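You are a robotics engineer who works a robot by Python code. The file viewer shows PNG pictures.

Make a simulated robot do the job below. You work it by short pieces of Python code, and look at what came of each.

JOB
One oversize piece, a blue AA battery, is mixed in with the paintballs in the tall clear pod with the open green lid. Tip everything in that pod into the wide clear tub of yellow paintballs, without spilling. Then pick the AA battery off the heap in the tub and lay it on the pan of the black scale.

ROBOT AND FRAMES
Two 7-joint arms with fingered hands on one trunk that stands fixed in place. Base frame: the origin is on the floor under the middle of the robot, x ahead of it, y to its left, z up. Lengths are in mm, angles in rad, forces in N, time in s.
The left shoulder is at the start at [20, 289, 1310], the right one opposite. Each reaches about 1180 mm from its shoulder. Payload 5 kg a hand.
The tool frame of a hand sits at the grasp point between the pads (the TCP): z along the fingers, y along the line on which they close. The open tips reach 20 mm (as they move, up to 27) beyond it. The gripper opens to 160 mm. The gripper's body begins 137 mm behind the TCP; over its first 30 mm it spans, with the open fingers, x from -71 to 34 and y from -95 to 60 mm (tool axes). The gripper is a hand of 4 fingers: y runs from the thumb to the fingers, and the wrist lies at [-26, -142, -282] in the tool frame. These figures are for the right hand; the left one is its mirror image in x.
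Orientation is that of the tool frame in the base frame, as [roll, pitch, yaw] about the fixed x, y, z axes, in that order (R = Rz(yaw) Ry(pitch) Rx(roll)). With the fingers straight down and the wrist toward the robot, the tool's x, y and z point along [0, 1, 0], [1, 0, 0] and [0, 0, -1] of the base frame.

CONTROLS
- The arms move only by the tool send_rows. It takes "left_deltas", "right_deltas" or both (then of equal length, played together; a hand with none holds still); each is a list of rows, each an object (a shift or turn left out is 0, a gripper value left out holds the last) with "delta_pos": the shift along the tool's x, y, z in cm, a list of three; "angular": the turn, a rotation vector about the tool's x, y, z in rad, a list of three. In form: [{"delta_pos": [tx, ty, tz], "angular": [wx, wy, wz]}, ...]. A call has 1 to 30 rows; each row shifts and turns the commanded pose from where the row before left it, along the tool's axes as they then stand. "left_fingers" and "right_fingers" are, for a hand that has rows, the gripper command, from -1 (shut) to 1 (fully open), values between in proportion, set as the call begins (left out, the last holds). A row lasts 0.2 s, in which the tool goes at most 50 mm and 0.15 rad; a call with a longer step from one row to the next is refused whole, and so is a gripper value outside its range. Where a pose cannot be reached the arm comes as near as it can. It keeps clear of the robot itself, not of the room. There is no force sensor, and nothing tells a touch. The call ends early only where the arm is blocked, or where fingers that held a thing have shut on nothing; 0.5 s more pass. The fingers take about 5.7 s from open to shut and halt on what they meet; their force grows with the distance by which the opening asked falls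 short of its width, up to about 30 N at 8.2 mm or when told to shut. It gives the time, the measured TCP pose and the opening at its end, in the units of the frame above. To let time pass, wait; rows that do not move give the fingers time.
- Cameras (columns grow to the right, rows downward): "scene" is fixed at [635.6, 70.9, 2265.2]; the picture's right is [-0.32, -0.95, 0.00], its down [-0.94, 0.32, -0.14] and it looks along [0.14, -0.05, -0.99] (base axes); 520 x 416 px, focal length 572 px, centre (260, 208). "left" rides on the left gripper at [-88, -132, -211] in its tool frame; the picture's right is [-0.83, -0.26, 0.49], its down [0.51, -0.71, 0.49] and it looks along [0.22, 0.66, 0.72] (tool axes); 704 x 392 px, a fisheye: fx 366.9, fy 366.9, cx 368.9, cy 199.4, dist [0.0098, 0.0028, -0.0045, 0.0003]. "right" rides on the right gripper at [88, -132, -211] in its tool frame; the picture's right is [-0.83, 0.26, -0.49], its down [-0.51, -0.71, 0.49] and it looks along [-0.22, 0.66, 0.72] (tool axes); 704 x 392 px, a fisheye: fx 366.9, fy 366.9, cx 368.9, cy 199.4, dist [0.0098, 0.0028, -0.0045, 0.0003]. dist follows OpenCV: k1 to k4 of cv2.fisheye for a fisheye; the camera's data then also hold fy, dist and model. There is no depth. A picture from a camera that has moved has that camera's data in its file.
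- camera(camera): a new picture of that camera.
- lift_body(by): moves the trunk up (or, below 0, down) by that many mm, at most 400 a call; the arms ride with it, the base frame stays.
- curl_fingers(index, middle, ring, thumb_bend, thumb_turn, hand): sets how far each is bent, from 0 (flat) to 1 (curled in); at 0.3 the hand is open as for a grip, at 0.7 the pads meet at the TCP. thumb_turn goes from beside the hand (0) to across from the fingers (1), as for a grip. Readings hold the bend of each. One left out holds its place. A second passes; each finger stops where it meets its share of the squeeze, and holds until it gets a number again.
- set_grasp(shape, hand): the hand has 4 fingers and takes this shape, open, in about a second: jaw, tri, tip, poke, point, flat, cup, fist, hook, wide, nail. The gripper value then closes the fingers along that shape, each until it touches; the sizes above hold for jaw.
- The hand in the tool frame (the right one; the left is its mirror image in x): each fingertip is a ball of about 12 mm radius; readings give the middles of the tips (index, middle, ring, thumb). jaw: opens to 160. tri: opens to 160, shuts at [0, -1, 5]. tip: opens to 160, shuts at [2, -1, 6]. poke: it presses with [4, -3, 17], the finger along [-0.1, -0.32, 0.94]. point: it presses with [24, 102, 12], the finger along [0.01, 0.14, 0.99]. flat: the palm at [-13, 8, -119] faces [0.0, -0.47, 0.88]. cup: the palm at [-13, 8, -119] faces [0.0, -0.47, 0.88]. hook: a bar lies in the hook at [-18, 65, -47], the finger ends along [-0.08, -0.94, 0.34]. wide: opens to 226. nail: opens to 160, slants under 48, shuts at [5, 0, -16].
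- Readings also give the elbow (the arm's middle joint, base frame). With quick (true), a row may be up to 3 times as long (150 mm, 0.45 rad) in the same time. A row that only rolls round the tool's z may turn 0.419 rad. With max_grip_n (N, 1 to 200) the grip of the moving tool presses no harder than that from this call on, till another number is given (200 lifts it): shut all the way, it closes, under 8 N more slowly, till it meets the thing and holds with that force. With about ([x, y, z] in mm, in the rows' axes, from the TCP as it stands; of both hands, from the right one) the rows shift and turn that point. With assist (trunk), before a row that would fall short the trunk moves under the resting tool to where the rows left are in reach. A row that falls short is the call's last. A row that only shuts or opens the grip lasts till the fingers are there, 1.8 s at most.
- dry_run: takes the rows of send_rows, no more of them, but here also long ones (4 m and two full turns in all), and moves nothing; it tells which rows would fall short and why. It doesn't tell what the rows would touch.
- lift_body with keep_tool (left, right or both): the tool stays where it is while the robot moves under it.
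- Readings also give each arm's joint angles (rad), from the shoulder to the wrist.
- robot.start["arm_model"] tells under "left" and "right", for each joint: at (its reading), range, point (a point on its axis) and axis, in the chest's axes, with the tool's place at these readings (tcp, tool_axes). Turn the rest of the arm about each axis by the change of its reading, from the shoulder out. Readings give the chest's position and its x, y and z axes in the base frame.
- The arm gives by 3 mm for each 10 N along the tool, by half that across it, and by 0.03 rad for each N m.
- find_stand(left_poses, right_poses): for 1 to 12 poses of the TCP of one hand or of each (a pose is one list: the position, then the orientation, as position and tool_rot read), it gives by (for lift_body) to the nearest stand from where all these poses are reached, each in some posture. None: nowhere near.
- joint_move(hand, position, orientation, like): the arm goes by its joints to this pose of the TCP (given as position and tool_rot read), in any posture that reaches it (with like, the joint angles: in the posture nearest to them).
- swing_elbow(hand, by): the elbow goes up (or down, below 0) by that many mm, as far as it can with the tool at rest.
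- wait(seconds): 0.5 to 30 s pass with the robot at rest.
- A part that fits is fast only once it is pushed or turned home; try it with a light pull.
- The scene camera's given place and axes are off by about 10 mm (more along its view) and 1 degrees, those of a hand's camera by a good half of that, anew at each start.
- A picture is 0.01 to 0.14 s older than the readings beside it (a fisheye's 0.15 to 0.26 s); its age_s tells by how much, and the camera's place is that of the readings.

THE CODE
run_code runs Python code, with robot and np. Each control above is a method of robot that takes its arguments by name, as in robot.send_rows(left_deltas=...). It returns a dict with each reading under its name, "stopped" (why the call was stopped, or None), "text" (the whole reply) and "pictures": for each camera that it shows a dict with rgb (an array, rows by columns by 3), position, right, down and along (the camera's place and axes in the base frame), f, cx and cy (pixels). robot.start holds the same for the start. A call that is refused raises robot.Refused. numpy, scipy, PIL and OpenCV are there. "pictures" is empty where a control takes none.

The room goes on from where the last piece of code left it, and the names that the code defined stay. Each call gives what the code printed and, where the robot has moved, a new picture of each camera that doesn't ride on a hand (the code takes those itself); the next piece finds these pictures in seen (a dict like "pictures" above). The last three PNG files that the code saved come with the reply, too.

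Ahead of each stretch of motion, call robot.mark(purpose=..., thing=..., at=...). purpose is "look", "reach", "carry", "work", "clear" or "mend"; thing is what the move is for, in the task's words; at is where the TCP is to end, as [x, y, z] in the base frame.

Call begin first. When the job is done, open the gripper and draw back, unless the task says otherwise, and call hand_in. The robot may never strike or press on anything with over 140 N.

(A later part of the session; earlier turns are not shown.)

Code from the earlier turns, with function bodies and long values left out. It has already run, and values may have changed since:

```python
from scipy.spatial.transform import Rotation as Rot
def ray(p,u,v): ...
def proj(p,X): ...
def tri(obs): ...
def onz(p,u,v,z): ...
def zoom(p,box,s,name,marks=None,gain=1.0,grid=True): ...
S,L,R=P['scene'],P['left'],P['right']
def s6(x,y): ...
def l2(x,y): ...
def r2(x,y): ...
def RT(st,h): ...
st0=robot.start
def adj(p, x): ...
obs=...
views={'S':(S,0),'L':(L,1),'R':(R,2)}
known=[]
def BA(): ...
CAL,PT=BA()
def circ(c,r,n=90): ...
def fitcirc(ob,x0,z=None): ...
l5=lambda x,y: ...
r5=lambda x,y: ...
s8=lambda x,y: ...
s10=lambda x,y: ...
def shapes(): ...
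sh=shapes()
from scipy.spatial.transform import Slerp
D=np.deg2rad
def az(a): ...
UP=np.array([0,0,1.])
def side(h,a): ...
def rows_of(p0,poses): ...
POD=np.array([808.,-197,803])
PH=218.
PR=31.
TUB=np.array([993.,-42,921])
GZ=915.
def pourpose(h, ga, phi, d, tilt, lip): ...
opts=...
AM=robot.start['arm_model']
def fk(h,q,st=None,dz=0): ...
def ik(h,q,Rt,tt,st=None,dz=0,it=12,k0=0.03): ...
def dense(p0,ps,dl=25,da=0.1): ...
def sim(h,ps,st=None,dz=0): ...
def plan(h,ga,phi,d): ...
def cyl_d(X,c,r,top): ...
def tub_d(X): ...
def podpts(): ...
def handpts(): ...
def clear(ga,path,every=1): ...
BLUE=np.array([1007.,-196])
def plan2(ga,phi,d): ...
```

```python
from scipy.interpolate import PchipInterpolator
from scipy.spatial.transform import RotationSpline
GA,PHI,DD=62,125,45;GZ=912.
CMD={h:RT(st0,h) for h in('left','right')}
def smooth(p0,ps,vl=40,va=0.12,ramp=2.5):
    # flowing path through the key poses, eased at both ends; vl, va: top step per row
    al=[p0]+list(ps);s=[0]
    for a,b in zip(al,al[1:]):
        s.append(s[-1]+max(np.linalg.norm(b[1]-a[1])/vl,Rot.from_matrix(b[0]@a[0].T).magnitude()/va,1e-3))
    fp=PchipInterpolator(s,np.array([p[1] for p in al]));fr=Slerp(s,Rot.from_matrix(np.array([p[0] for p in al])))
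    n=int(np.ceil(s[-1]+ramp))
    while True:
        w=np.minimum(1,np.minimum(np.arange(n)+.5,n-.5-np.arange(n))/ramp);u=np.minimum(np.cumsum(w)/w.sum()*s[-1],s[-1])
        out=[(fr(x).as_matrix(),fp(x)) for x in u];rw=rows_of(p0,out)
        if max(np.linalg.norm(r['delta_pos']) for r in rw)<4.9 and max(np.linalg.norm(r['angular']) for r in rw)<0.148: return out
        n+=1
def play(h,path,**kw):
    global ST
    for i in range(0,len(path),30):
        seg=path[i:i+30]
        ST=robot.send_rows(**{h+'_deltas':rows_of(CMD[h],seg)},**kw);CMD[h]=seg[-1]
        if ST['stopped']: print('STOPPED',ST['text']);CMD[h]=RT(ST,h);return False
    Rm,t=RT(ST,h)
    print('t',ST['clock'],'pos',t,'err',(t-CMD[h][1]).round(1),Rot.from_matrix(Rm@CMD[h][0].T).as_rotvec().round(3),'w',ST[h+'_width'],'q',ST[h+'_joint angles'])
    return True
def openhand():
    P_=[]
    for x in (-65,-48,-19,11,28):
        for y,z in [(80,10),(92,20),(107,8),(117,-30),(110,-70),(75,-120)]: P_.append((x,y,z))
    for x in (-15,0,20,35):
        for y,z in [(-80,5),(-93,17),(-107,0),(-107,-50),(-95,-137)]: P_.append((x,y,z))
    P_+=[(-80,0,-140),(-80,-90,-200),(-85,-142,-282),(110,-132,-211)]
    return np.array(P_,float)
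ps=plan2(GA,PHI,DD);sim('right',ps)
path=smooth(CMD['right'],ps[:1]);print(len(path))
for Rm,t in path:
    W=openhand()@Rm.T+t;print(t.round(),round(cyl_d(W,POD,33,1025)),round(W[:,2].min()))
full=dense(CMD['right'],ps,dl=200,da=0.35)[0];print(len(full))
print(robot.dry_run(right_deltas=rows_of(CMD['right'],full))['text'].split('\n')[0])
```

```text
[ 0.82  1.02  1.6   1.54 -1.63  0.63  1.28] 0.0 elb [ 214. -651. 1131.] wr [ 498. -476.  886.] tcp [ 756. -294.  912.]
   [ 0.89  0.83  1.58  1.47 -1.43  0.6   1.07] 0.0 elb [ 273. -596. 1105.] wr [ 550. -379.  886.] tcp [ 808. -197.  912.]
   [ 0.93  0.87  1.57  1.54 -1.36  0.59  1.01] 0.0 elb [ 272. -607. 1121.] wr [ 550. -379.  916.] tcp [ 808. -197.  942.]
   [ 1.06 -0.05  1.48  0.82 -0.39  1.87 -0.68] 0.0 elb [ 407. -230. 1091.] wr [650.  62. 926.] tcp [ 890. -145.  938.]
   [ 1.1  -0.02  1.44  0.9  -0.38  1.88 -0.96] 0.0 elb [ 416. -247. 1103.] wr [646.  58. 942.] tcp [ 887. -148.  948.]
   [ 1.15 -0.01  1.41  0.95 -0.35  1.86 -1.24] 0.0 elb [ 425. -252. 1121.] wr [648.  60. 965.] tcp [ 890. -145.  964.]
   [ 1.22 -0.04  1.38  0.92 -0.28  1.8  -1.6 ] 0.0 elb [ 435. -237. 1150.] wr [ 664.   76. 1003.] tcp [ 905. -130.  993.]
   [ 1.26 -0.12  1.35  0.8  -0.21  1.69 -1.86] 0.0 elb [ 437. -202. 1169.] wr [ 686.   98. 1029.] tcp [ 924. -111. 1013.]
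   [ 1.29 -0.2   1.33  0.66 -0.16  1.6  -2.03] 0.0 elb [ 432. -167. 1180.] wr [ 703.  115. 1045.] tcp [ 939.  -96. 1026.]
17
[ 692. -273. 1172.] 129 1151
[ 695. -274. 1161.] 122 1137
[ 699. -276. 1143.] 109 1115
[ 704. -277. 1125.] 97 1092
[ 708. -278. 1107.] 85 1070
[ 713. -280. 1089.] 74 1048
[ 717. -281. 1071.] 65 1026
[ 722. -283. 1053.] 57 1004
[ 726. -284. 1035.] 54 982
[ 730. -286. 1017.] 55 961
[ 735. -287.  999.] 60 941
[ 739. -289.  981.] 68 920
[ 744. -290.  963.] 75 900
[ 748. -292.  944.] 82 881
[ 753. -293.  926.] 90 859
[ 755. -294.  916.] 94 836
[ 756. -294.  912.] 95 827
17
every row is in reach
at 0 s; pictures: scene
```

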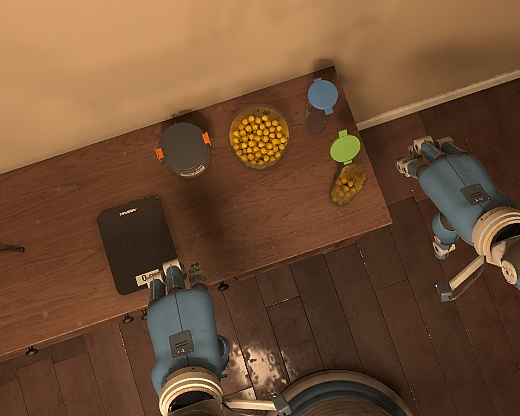

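```python
robot.mark(purpose='reach',thing='tall clear pod with the open green lid',at=[808,-197,912])
pre=(ps[0][0],ps[0][1]+UP*10)
play('right',smooth(CMD['right'],[pre]),right_fingers=0.55)
def cam(c): return robot.camera(camera=c)['pictures'][c]
R1=cam('right');L1=cam('left');S1=cam('scene');st1=ST
print(ST['text'])
mk=[(circ(x[:3],x[3]),(0,255,255)) for x in sh]
zoom(adj(R1,CAL[2]),(0,0,704,392),2,'r.png',marks=mk,gain=1.2)
zoom(adj(L1,CAL[1]),(400,0,704,260),4,'l.png',marks=mk,gain=1.3)
```

```text
t 5.0 pos [ 758.  -292.8  924. ] err [1.6 1.3 2. ] [ 0.    -0.001 -0.001] w 123.4 q [1.159, 1.011, 1.148, 1.593, -1.431, 0.808, 1.237]
clock: 5.0
left_position: [620.9, 186.0, 1207.5]
left_tool_rot: [-3.14, -0.002, 1.571]
left_width: 159.8
left_shape: jaw
left_bend: [0.3, 0.3, 0.3, 0.3, 0.97]
left_fingertips: [[-11.1, 90.4, 5.2], [18.8, 91.6, 6.4], [48.6, 93.3, -0.1], [-0.5, -93.3, 3.1]]
left_joint angles: [2.958, -0.15, 0.082, 2.094, 0.194, -0.208, -0.023]
left_elbow: [134.3, 218.9, 1737.6]
right_position: [758.0, -292.8, 924.0]
right_tool_rot: [0.984, -1.57, -3.044]
right_width: 123.4
right_shape: jaw
right_bend: [0.39, 0.39, 0.39, 0.4, 0.99]
right_fingertips: [[10.8, 74.4, 6.8], [-18.9, 73.9, 6.1], [-48.2, 74.9, 0.2], [0.0, -76.1, 3.5]]
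right_joint angles: [1.159, 1.011, 1.148, 1.593, -1.431, 0.808, 1.237]
right_elbow: [255.4, -652.0, 1189.1]
right joints allow a turn about the tool's z of: [2.967, -1.571]
trunk travel left (down, up): [-312.0, 378.0]
chest position: [7.5, -2.6, 1309.5]
chest axes: [[1.0, 0.0, -0.0063], [0.0, 1.0, 0.0025], [0.0063, -0.0025, 1.0]]
at 5 s; pictures: scene, r.png, l.png
```

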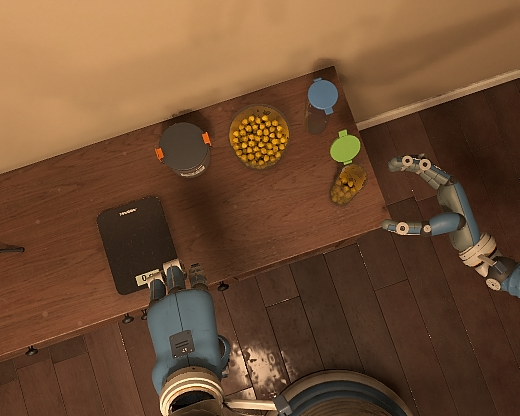

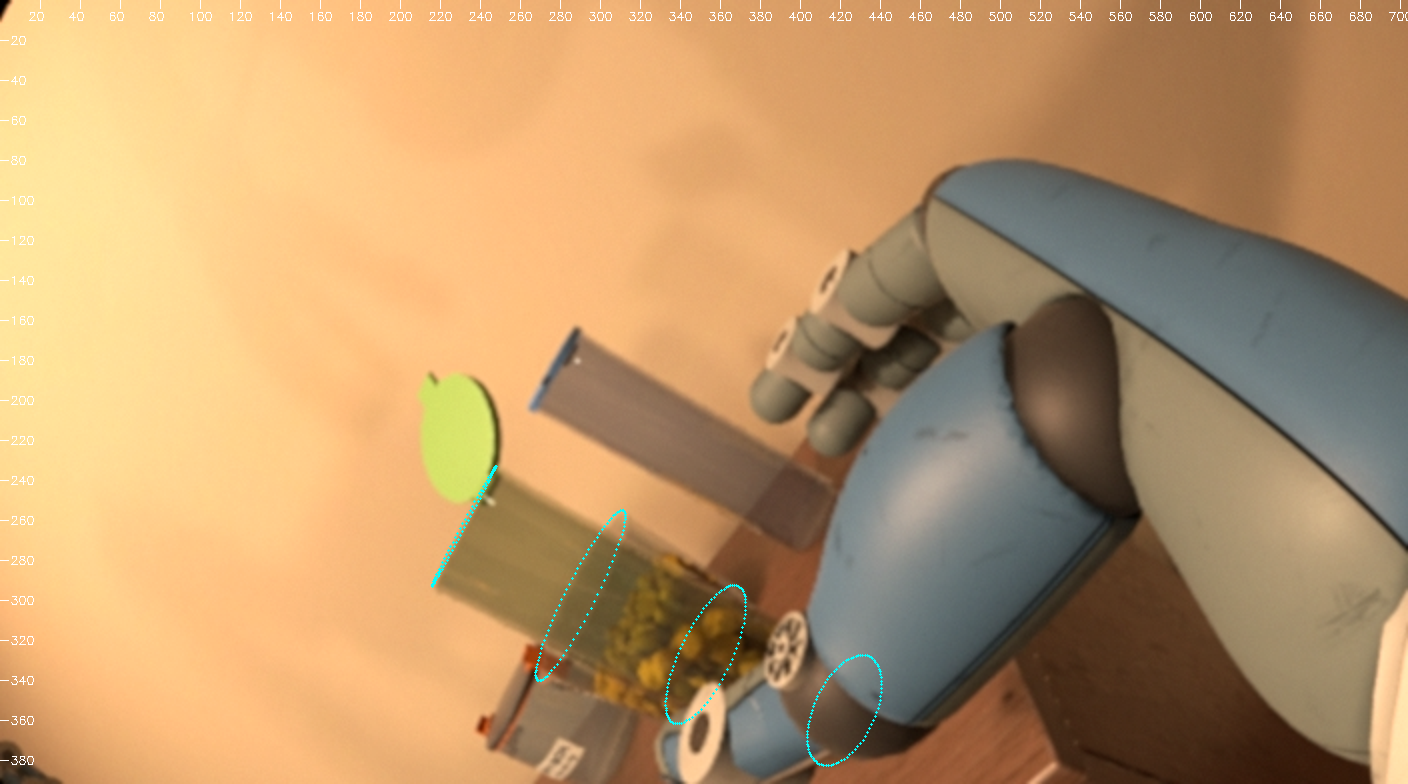

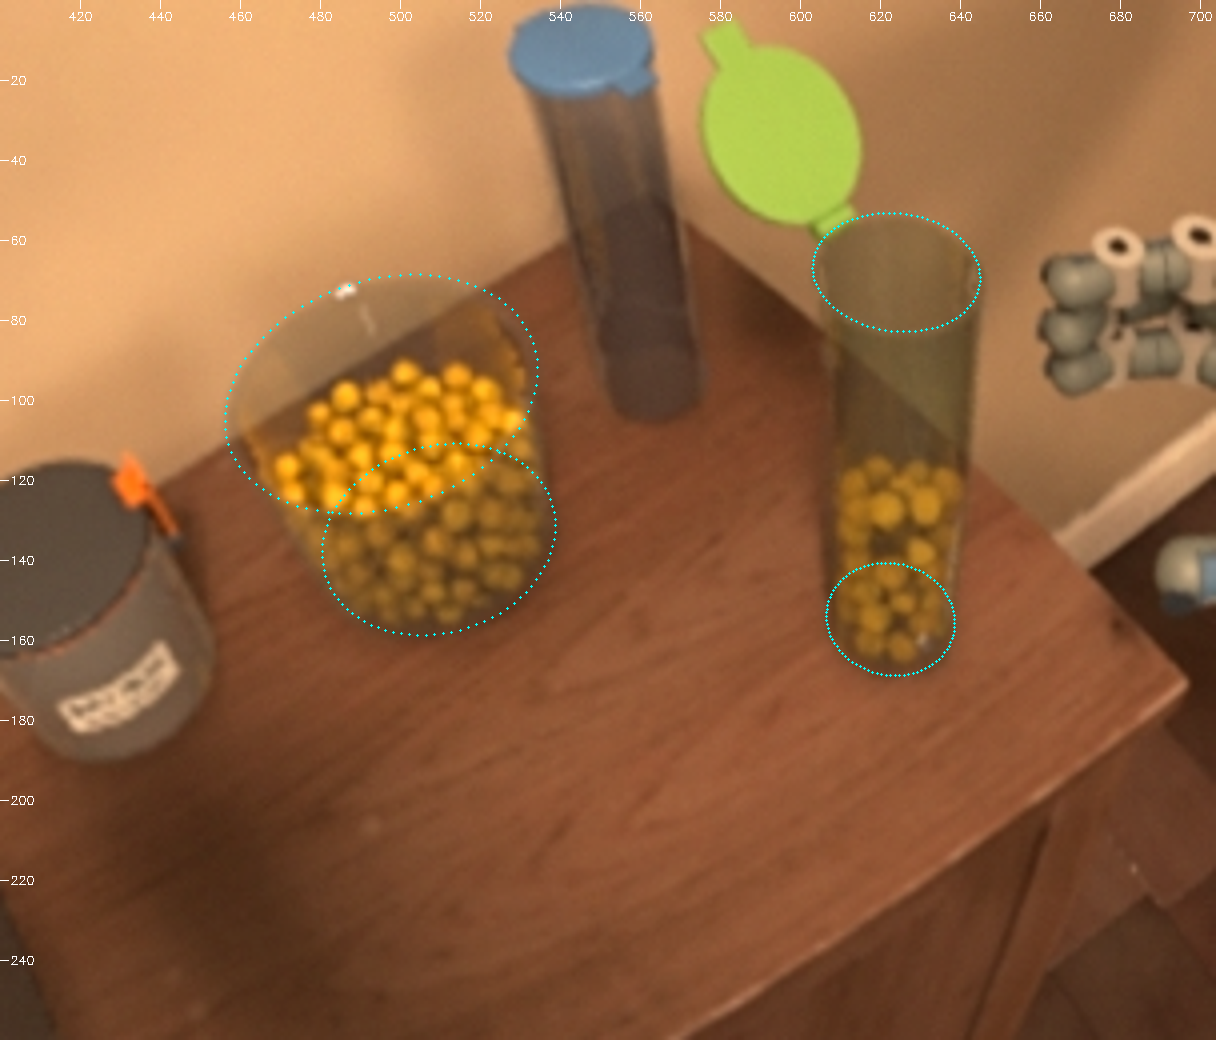

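```python
def tips(st,h):
    Rm,t=RT(st,h);return np.array(st[h+'_fingertips'])@Rm.T+t
mk=[(tips(st1,'right'),(255,0,0)),(np.array(list(PT.values())),(0,0,255))]
zoom(adj(R1,CAL[2]),(190,150,550,392),4,'r.png',marks=mk,gain=1.2)
zoom(adj(L1,CAL[1]),(600,30,704,190),7,'l.png',marks=mk,gain=1.3)
zoom(adj(S1,CAL[0]),(370,140,470,250),8,'s.png',marks=mk,gain=1.3)
```

```text
at 5 s; pictures: r.png, l.png, s.png
```

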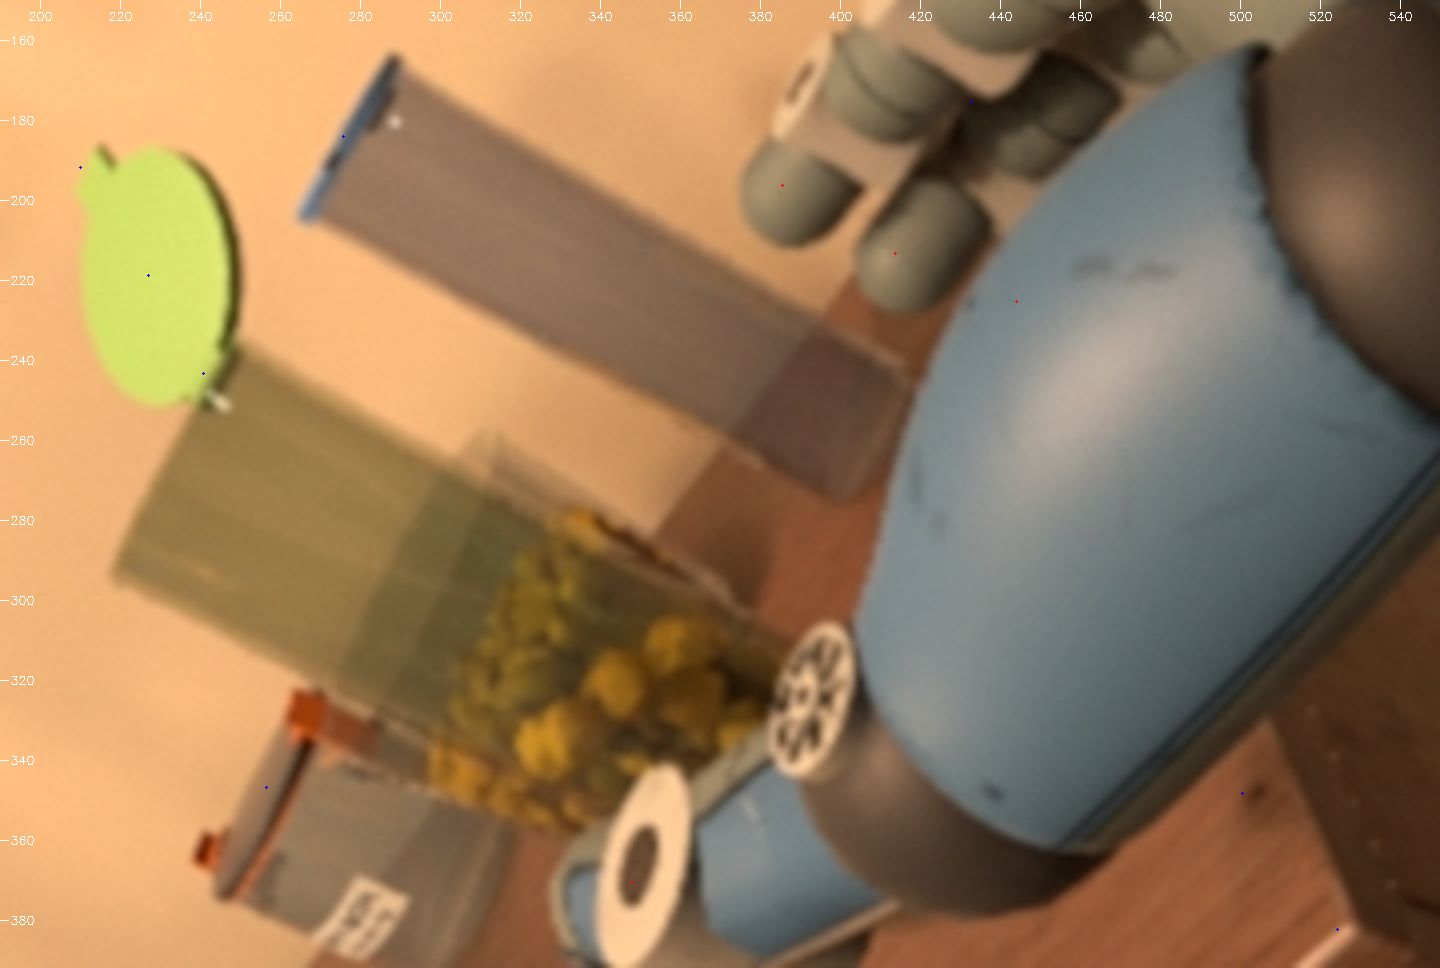

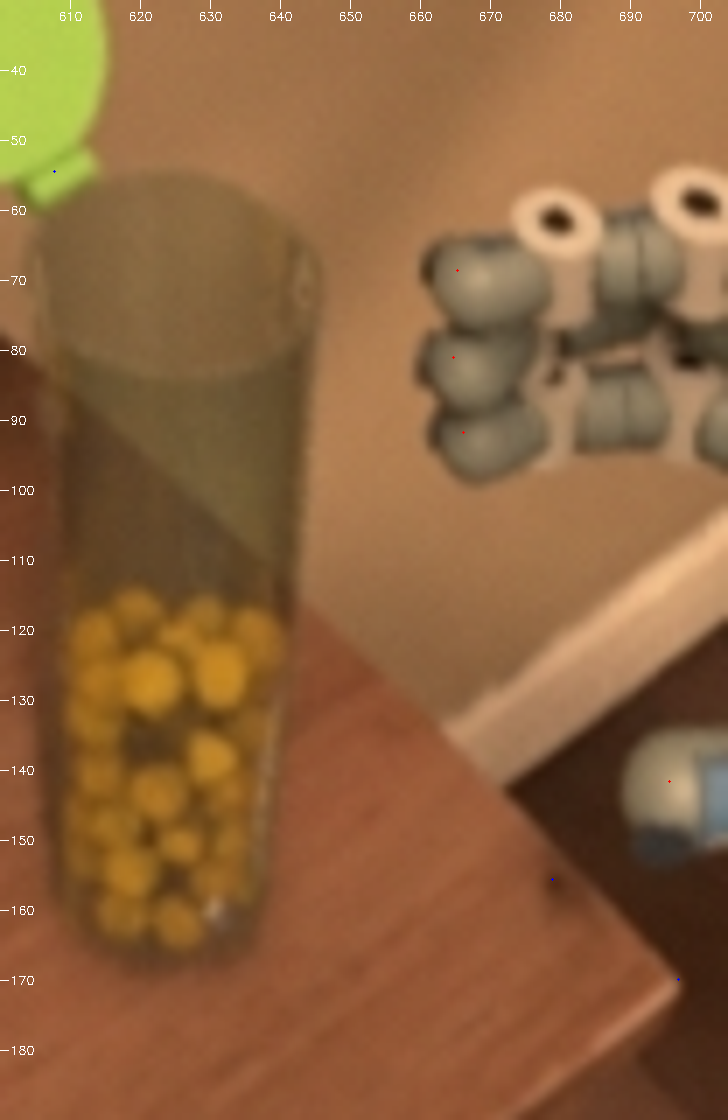

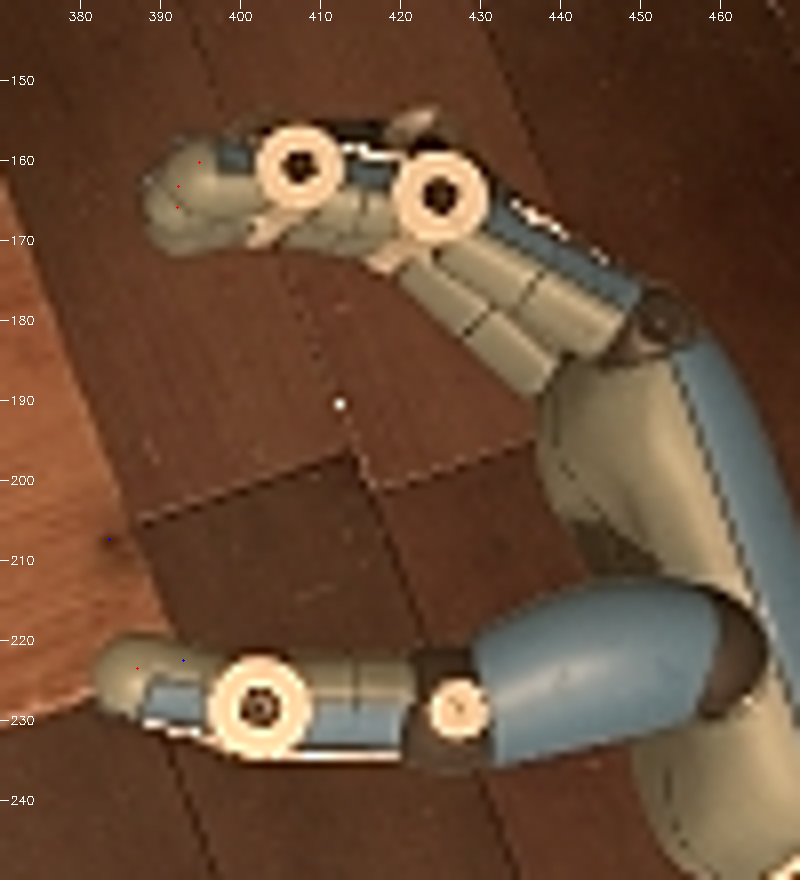

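```python
views.update({'R1':(R1,2),'L1':(L1,1),'S1':(S1,0)})
r4=lambda x,y:(190+x/4,150+y/4)
for n,xy in dict(FR=(1350,928),dark=(1254,794),grey=(267,790),blue=(347,137),green=(156,278),tab=(88,170),hinge=(209,378)).items(): obs[n]['R1']=r4(*xy)
T1=tips(st1,'right')
known+=[('R1',T1[0],r4(795,194)),('R1',T1[1],r4(908,259)),('S1',T1[3],(370+138/8,140+674/8)),('S1',T1[0],(370+198/8,140+172/8)),
        ('L1',T1[3],(600+672/7,30+782/7)),('L1',T1[0],(600+467/7,30+277/7))]
CAL,PT=BA()
Sc,Lc,Rc=adj(S,CAL[0]),adj(L,CAL[1]),adj(R,CAL[2])
sh=shapes()
mk=[(circ(x[:3],x[3]),(0,255,255)) for x in sh]
zoom(adj(R1,CAL[2]),(190,150,550,392),4,'r.png',marks=mk,gain=1.2)
```

```text
cost 18.093605112024935
[[-2.6865  0.1779  9.5436  0.0017 -0.0056 -0.0006]
 [-2.9908  0.8024 15.4505 -0.0089 -0.0108  0.0009]
 [-3.013   0.1154 -2.2825 -0.0006 -0.0015  0.0095]]
FR [ 697.5 -298.9  800. ] [1.3 0.9 1.1]
dark [ 741.5 -290.3  800.1] [1.3 0.9 1.1]
BR [1142.8 -299.5  800.2] [2.4 1.5 1.3]
sp1 [867.6  70.2 800. ] [1.9 1.3 1.3]
sp2 [828.3 185.1 800. ] [2.  1.6 1.3]
logo [940.4 331.8 817.2] [2.6 2.5 2.4]
dTR [777.6 301.8 817.2] [2.2 2.1 2.4]
dTL [779.2 363.8 817.2] [2.3 2.5 2.4]
dBL [752.7 363.9 817.2] [2.3 2.5 2.5]
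knob [687.1 173.5 658.6] [2.3 1.9 4.5]
grey [1028.7  141.7  912.1] [2.  1.5 1.4]
blue [1009.3 -196.3 1024. ] [1.4 0.7 0.7]
green [ 872.2 -195.8 1047.9] [1.2 0.6 0.7]
tab [ 903.3 -195.4 1083. ] [1.2 0.7 0.7]
hinge [ 845.3 -195.5 1022.1] [1.2 0.6 0.7]
tub rim (array([995.8, -40.7, 919.2,  77. ]), array([ 0.5, -1.5, -2. , -0.6,  0.1,  1.5,  0.1,  1.4, -0.9,  1.2, -0.5,  0.8,  0.2, -1.2,  0.8]))
pod rim (array([ 810.2, -196.3, 1019.7,   31.9]), array([-1.7, -1. ,  0.3,  0.2,  0.8,  1.2,  0.5,  0.3, -1.7,  0.5,  0.6]))
pod base (array([ 809.7, -198.2,  803. ,   31.8]), array([ 0.9, -1.4,  0.9,  0.3,  1.4,  0.9, -1.4, -1.4, -0.5,  0.3,  0. ]))
tub base (array([995.4, -43.3, 803. ,  63.9]), array([ 0.3,  0.8, -0.1,  1.3, -1.3, -0.9, -0.8, -0.3,  1. ,  0. ]))
at 5 s; pictures: r.png
```

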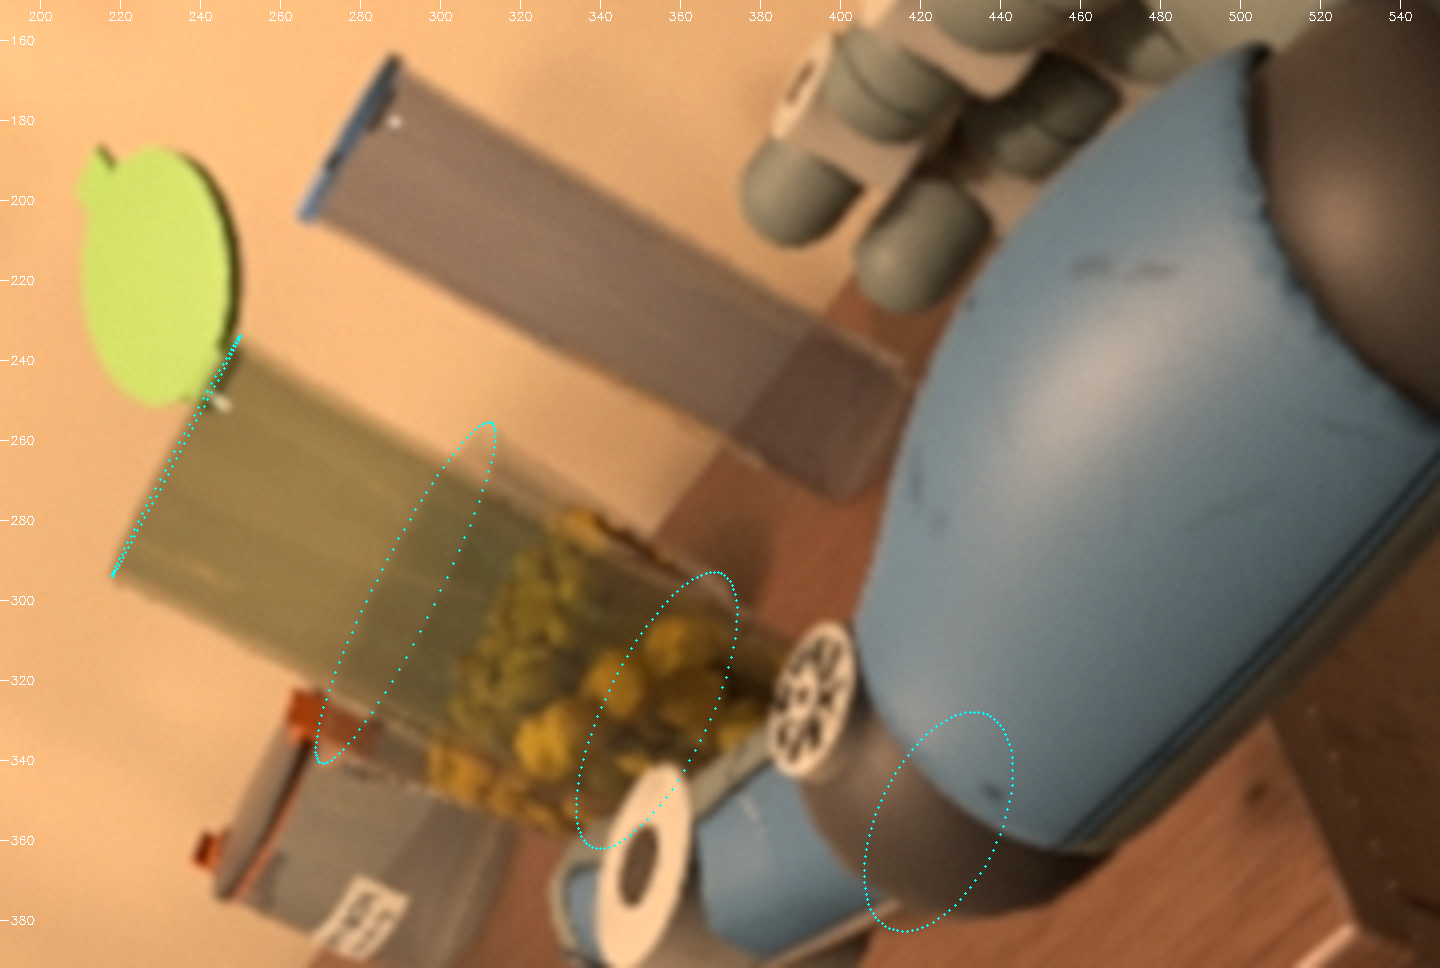

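```python
POD=np.array([810.,-196.5,800]);PH=220.;TUB=np.array([995.5,-41,920]);BLUE=np.array([1009.,-196]);GZ=908.
Rg=side('right',GA);G=np.r_[POD[:2],GZ]+Rg[:,2]*2
play('right',smooth(CMD['right'],[(Rg,G-[1,1,1])],vl=22,ramp=2),right_fingers=0.3)
print(ST['right_fingertips'])
play('right',[CMD['right']],right_fingers=-1,max_grip_n=20)
print(ST['text'])
R2=cam('right');L2=cam('left');S2=cam('scene');st2=ST
zoom(adj(R2,CAL[2]),(0,0,704,392),2,'r.png',marks=mk,gain=1.2)
zoom(adj(L2,CAL[1]),(500,0,704,220),5,'l.png',marks=mk,gain=1.3)
zoom(adj(S2,CAL[0]),(300,110,450,250),6,'s.png',marks=mk,gain=1.3)
```

```text
t 6.9 pos [ 810.1 -195.1  909.3] err [0.2 0.6 2.3] [ 0.002 -0.001  0.   ] w 104.3 q [1.14, 0.801, 1.192, 1.484, -1.281, 0.798, 1.117]
[[10.4, 63.4, 6.5], [-19.2, 65.8, 5.9], [-48.3, 66.4, 0.7], [-0.6, -66.3, 5.3]]
t 9.7 pos [ 810.4 -195.   909.3] err [0.5 0.7 2.3] [ 0.001 -0.004  0.   ] w 52.5 q [1.14, 0.801, 1.19, 1.484, -1.281, 0.798, 1.115]
clock: 9.7
left_position: [621.0, 186.1, 1207.5]
left_tool_rot: [-3.14, -0.002, 1.571]
left_width: 159.8
left_shape: jaw
left_bend: [0.3, 0.3, 0.3, 0.3, 0.97]
left_fingertips: [[-11.1, 90.4, 5.2], [18.8, 91.6, 6.4], [48.6, 93.3, -0.1], [-0.5, -93.3, 3.1]]
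left_joint angles: [2.96, -0.152, 0.084, 2.096, 0.195, -0.209, -0.021]
left_elbow: [133.7, 219.4, 1738.1]
right_position: [810.4, -195.0, 909.3]
right_tool_rot: [0.706, -1.567, -2.765]
right_width: 52.5
right_shape: jaw
right_bend: [0.58, 0.58, 0.57, 0.57, 1.0]
right_fingertips: [[10.8, 37.5, 6.4], [-18.7, 37.1, 6.3], [-48.2, 38.3, 0.1], [1.1, -43.7, 5.2]]
right_joint angles: [1.14, 0.801, 1.19, 1.484, -1.281, 0.798, 1.115]
right_elbow: [317.7, -589.4, 1162.1]
right joints allow a turn about the tool's z of: [2.793, -1.222]
trunk travel left (down, up): [-312.0, 378.0]
chest position: [9.9, -2.3, 1309.7]
chest axes: [[1.0, 0.0, -0.0069], [0.0, 1.0, 0.0019], [0.0069, -0.0019, 1.0]]
at 11 s; pictures: scene, r.png, l.png, s.png
```

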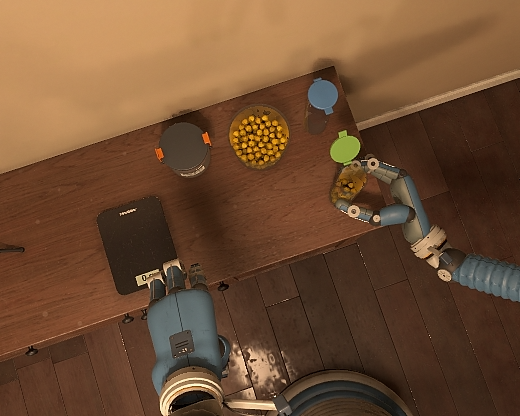

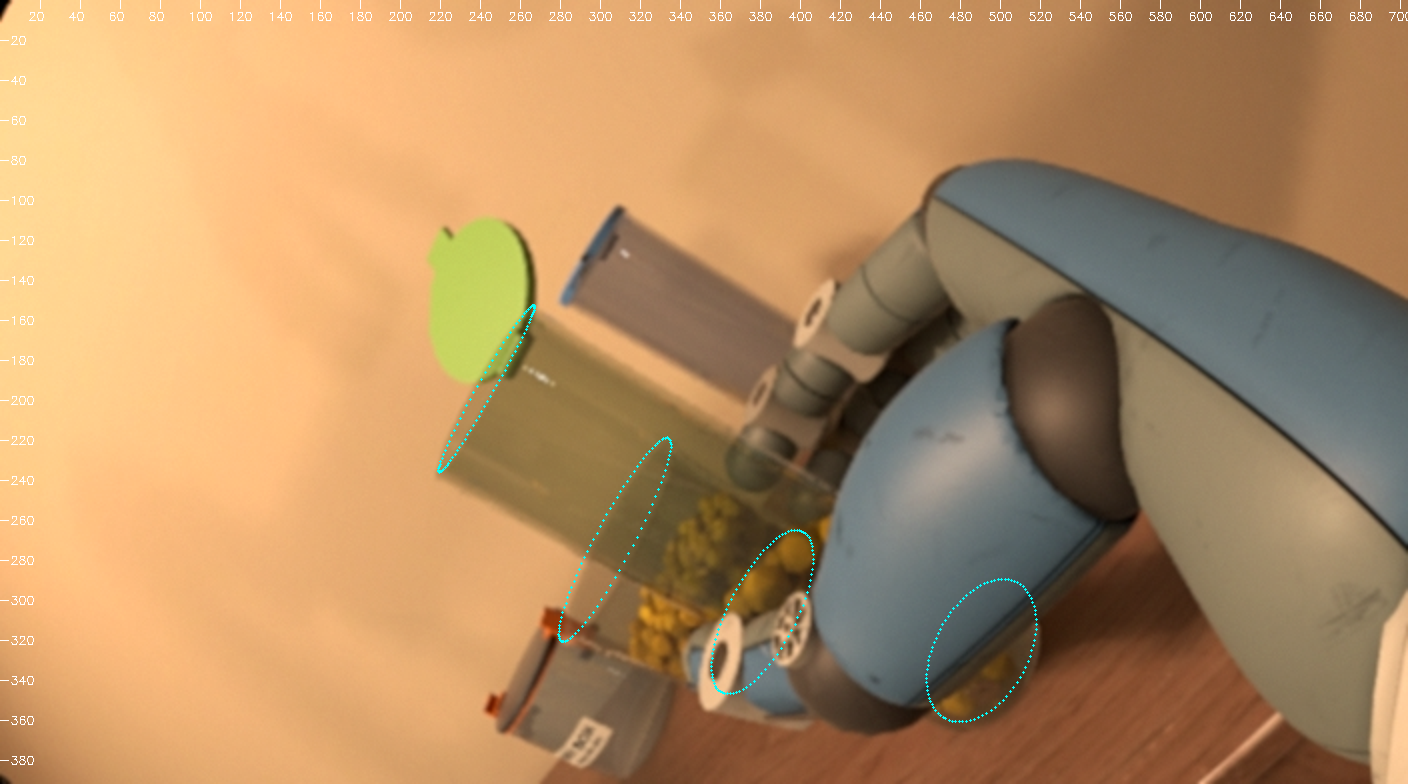

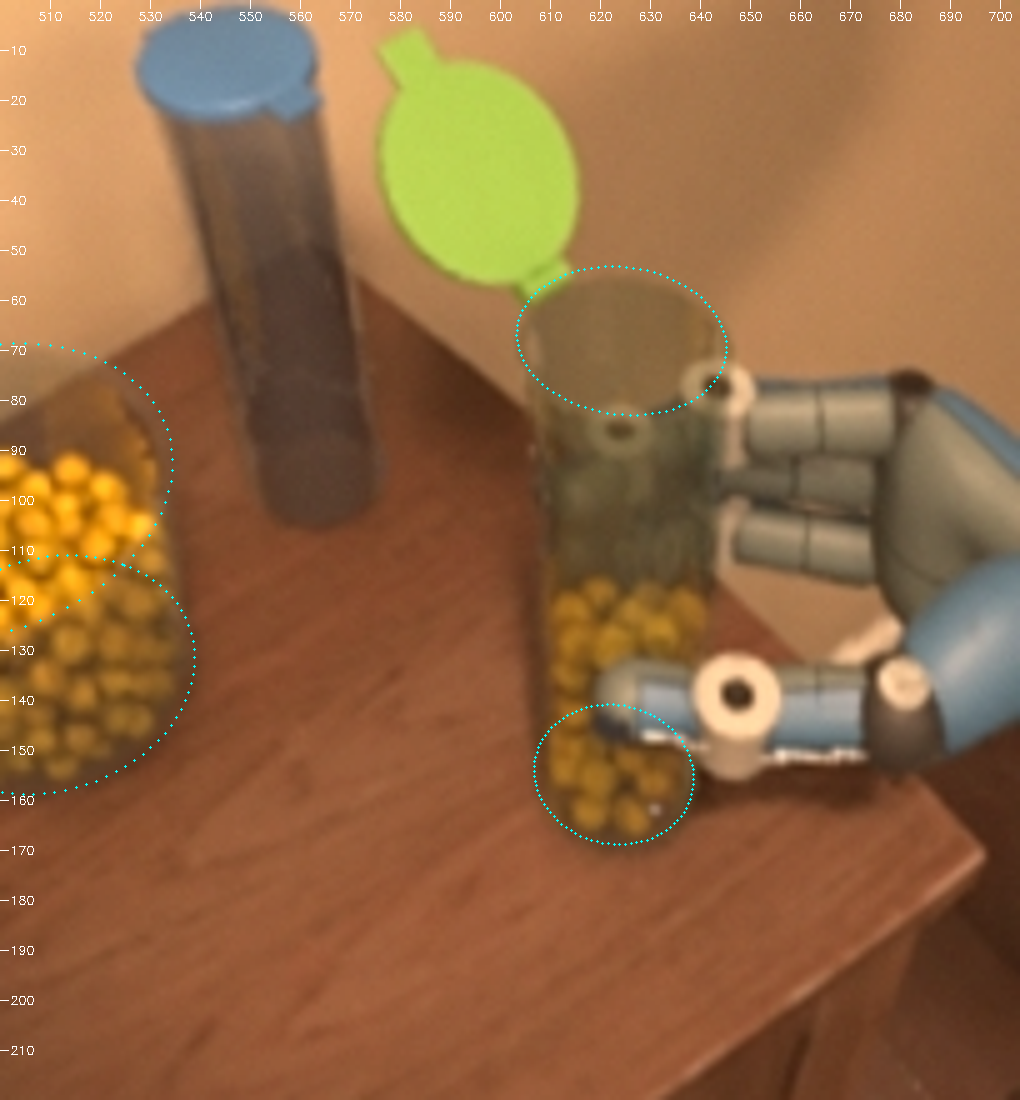

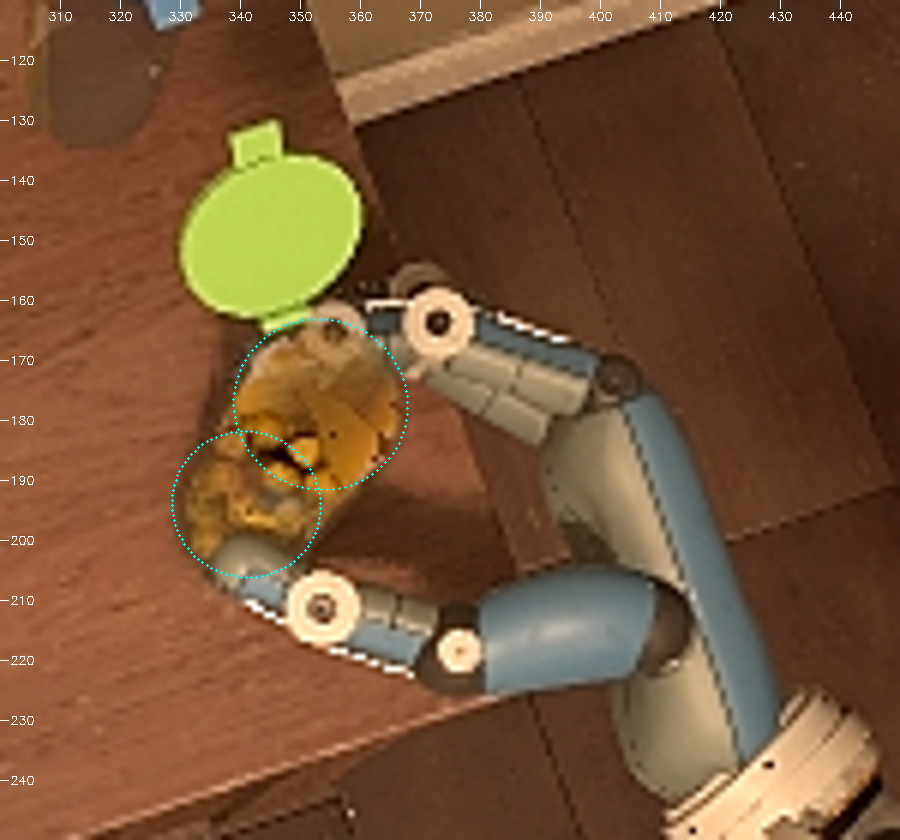

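```python
GRASP=CMD['right'];Gm=np.array(st2['right_position']);PODn=POD+[-1.5,0.5,0]
LIPt=Rg.T@(PODn+az(PHI)*PR+UP*PH-Gm);print(LIPt)
def pp(tilt,dz,back):
    Rm=Rot.from_rotvec(np.cross(UP,az(DD))*D(tilt)).as_matrix()@Rot.from_rotvec(UP*D(DD-PHI)).as_matrix()@Rg
    return Rm,TUB-az(DD)*back+UP*dz-Rm@LIPt
body,lid=podpts();BODYt=(body+PODn-POD-Gm)@Rg;LIDt=(lid+PODn-POD-Gm)@Rg
carry=smooth(CMD['right'],[(Rg,GRASP[1]+UP*42),pp(62,45,36)],vl=12,va=0.09,ramp=3)
print(len(carry));clear(GA,carry,2)
pour=[pp(75,23,36),pp(82,14,36),pp(90,8,36),pp(100,4,35),pp(110,2,32),pp(125,4,22)]
clear(GA,pour)
print(robot.dry_run(right_deltas=rows_of(CMD['right'],carry[::2]+carry[-1:]+pour))['text'].split('\n')[0])
```

```text
[110.7        -28.82933111  12.29876193]
26
tilt   0 tcp [ 810. -196.  909.]  | pod blue 120 tub 134 tab 1 | lid blue 83 tub 160 tab 226 | hand blue 107 tub 125 tab 44
tilt   0 tcp [ 810. -196.  930.]  | pod blue 120 tub 134 tab 21 | lid blue 96 tub 175 tab 246 | hand blue 107 tub 126 tab 64
tilt   0 tcp [ 810. -196.  949.]  | pod blue 120 tub 134 tab 40 | lid blue 110 tub 191 tab 265 | hand blue 107 tub 125 tab 83
tilt   6 tcp [ 811. -195.  949.]  | pod blue 118 tub 135 tab 38 | lid blue 107 tub 181 tab 264 | hand blue 108 tub 131 tab 83
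tilt  13 tcp [ 814. -194.  949.]  | pod blue 113 tub 132 tab 36 | lid blue 100 tub 170 tab 261 | hand blue 108 tub 135 tab 85
tilt  20 tcp [ 818. -191.  949.]  | pod blue 107 tub 126 tab 36 | lid blue 92 tub 157 tab 256 | hand blue 104 tub 134 tab 88
tilt  26 tcp [ 825. -187.  948.]  | pod blue 99 tub 116 tab 38 | lid blue 84 tub 143 tab 250 | hand blue 99 tub 118 tab 92
tilt  33 tcp [ 833. -182.  948.]  | pod blue 90 tub 102 tab 40 | lid blue 75 tub 130 tab 243 | hand blue 91 tub 100 tab 98
tilt  39 tcp [ 843. -176.  947.]  | pod blue 81 tub 86 tab 44 | lid blue 64 tub 118 tab 236 | hand blue 83 tub 82 tab 103
tilt  46 tcp [ 854. -170.  946.]  | pod blue 72 tub 68 tab 48 | lid blue 55 tub 106 tab 227 | hand blue 74 tub 63 tab 97
tilt  52 tcp [ 867. -162.  944.]  | pod blue 67 tub 50 tab 53 | lid blue 50 tub 96 tab 218 | hand blue 64 tub 45 tab 92
tilt  57 tcp [ 881. -154.  942.]  | pod blue 59 tub 32 tab 58 | lid blue 51 tub 88 tab 210 | hand blue 54 tub 29 tab 86
tilt  61 tcp [ 891. -148.  941.]  | pod blue 52 tub 21 tab 62 | lid blue 52 tub 82 tab 204 | hand blue 47 tub 18 tab 81
tilt  75 tcp [ 890. -149.  945.]  | pod blue 52 tub 10 tab 86 | lid blue 60 tub 60 tab 181 | hand blue 44 tub 28 tab 82
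tilt  82 tcp [ 891. -149.  950.]  | pod blue 52 tub 7 tab 103 | lid blue 63 tub 50 tab 171 | hand blue 42 tub 33 tab 88
tilt  90 tcp [ 893. -146.  959.]  | pod blue 52 tub 6 tab 128 | lid blue 67 tub 42 tab 163 | hand blue 40 tub 36 tab 99
tilt 100 tcp [ 899. -141.  974.]  | pod blue 52 tub 9 tab 124 | lid blue 73 tub 33 tab 154 | hand blue 38 tub 37 tab 108
tilt 110 tcp [ 908. -131.  989.]  | pod blue 50 tub 14 tab 121 | lid blue 80 tub 25 tab 147 | hand blue 36 tub 35 tab 120
tilt 125 tcp [ 930. -110. 1013.]  | pod blue 49 tub 31 tab 123 | lid blue 94 tub 15 tab 137 | hand blue 42 tub 34 tab 143
every row is in reach
at 15 s; pictures: scene
```

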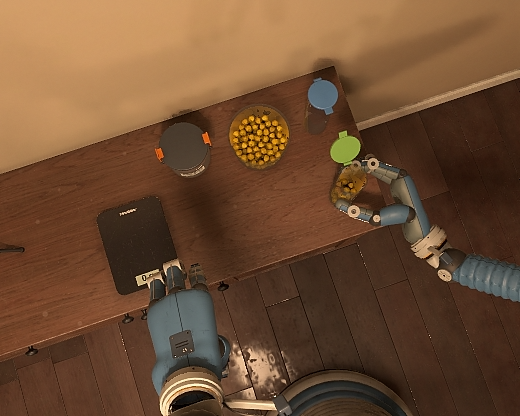

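```python
robot.mark(purpose='carry',thing='tall clear pod with the open green lid',at=carry[-1][1].round().tolist())
play('right',carry)
RIMt=BODYt[-36:];BOTt=BODYt[:36]
def show():
    global Rn,Ln,Sn
    Rn=adj(cam('right'),CAL[2]);Ln=adj(cam('left'),CAL[1]);Sn=adj(cam('scene'),CAL[0])
    Rm,t=RT(ST,'right')
    mk=[(circ(TUB,76,48),(0,255,255)),(np.vstack([RIMt,BOTt])@Rm.T+t,(255,0,255)),(LIDt@Rm.T+t,(0,0,255))]
    zoom(Rn,(140,60,560,392),3,'r.png',marks=mk,gain=1.3)
    zoom(Ln,(420,0,704,220),4,'l.png',marks=mk,gain=1.3)
    zoom(Sn,(200,70,380,240),6,'s.png',marks=mk,gain=1.3)
show();print(ST['right_fingertips'])
```

```text
t 21.4 pos [ 893.4 -145.6  943.7] err [1.3 1.9 3.1] [ 0.004 -0.011  0.005] w 52.5 q [1.204, -0.058, 1.182, 0.885, -0.059, 1.937, -0.576]
[[9.5, 36.2, 6.7], [-18.7, 37.1, 6.3], [-48.2, 38.3, 0.1], [0.1, -44.5, 5.8]]
at 23 s; pictures: scene, r.png, l.png, s.png
```

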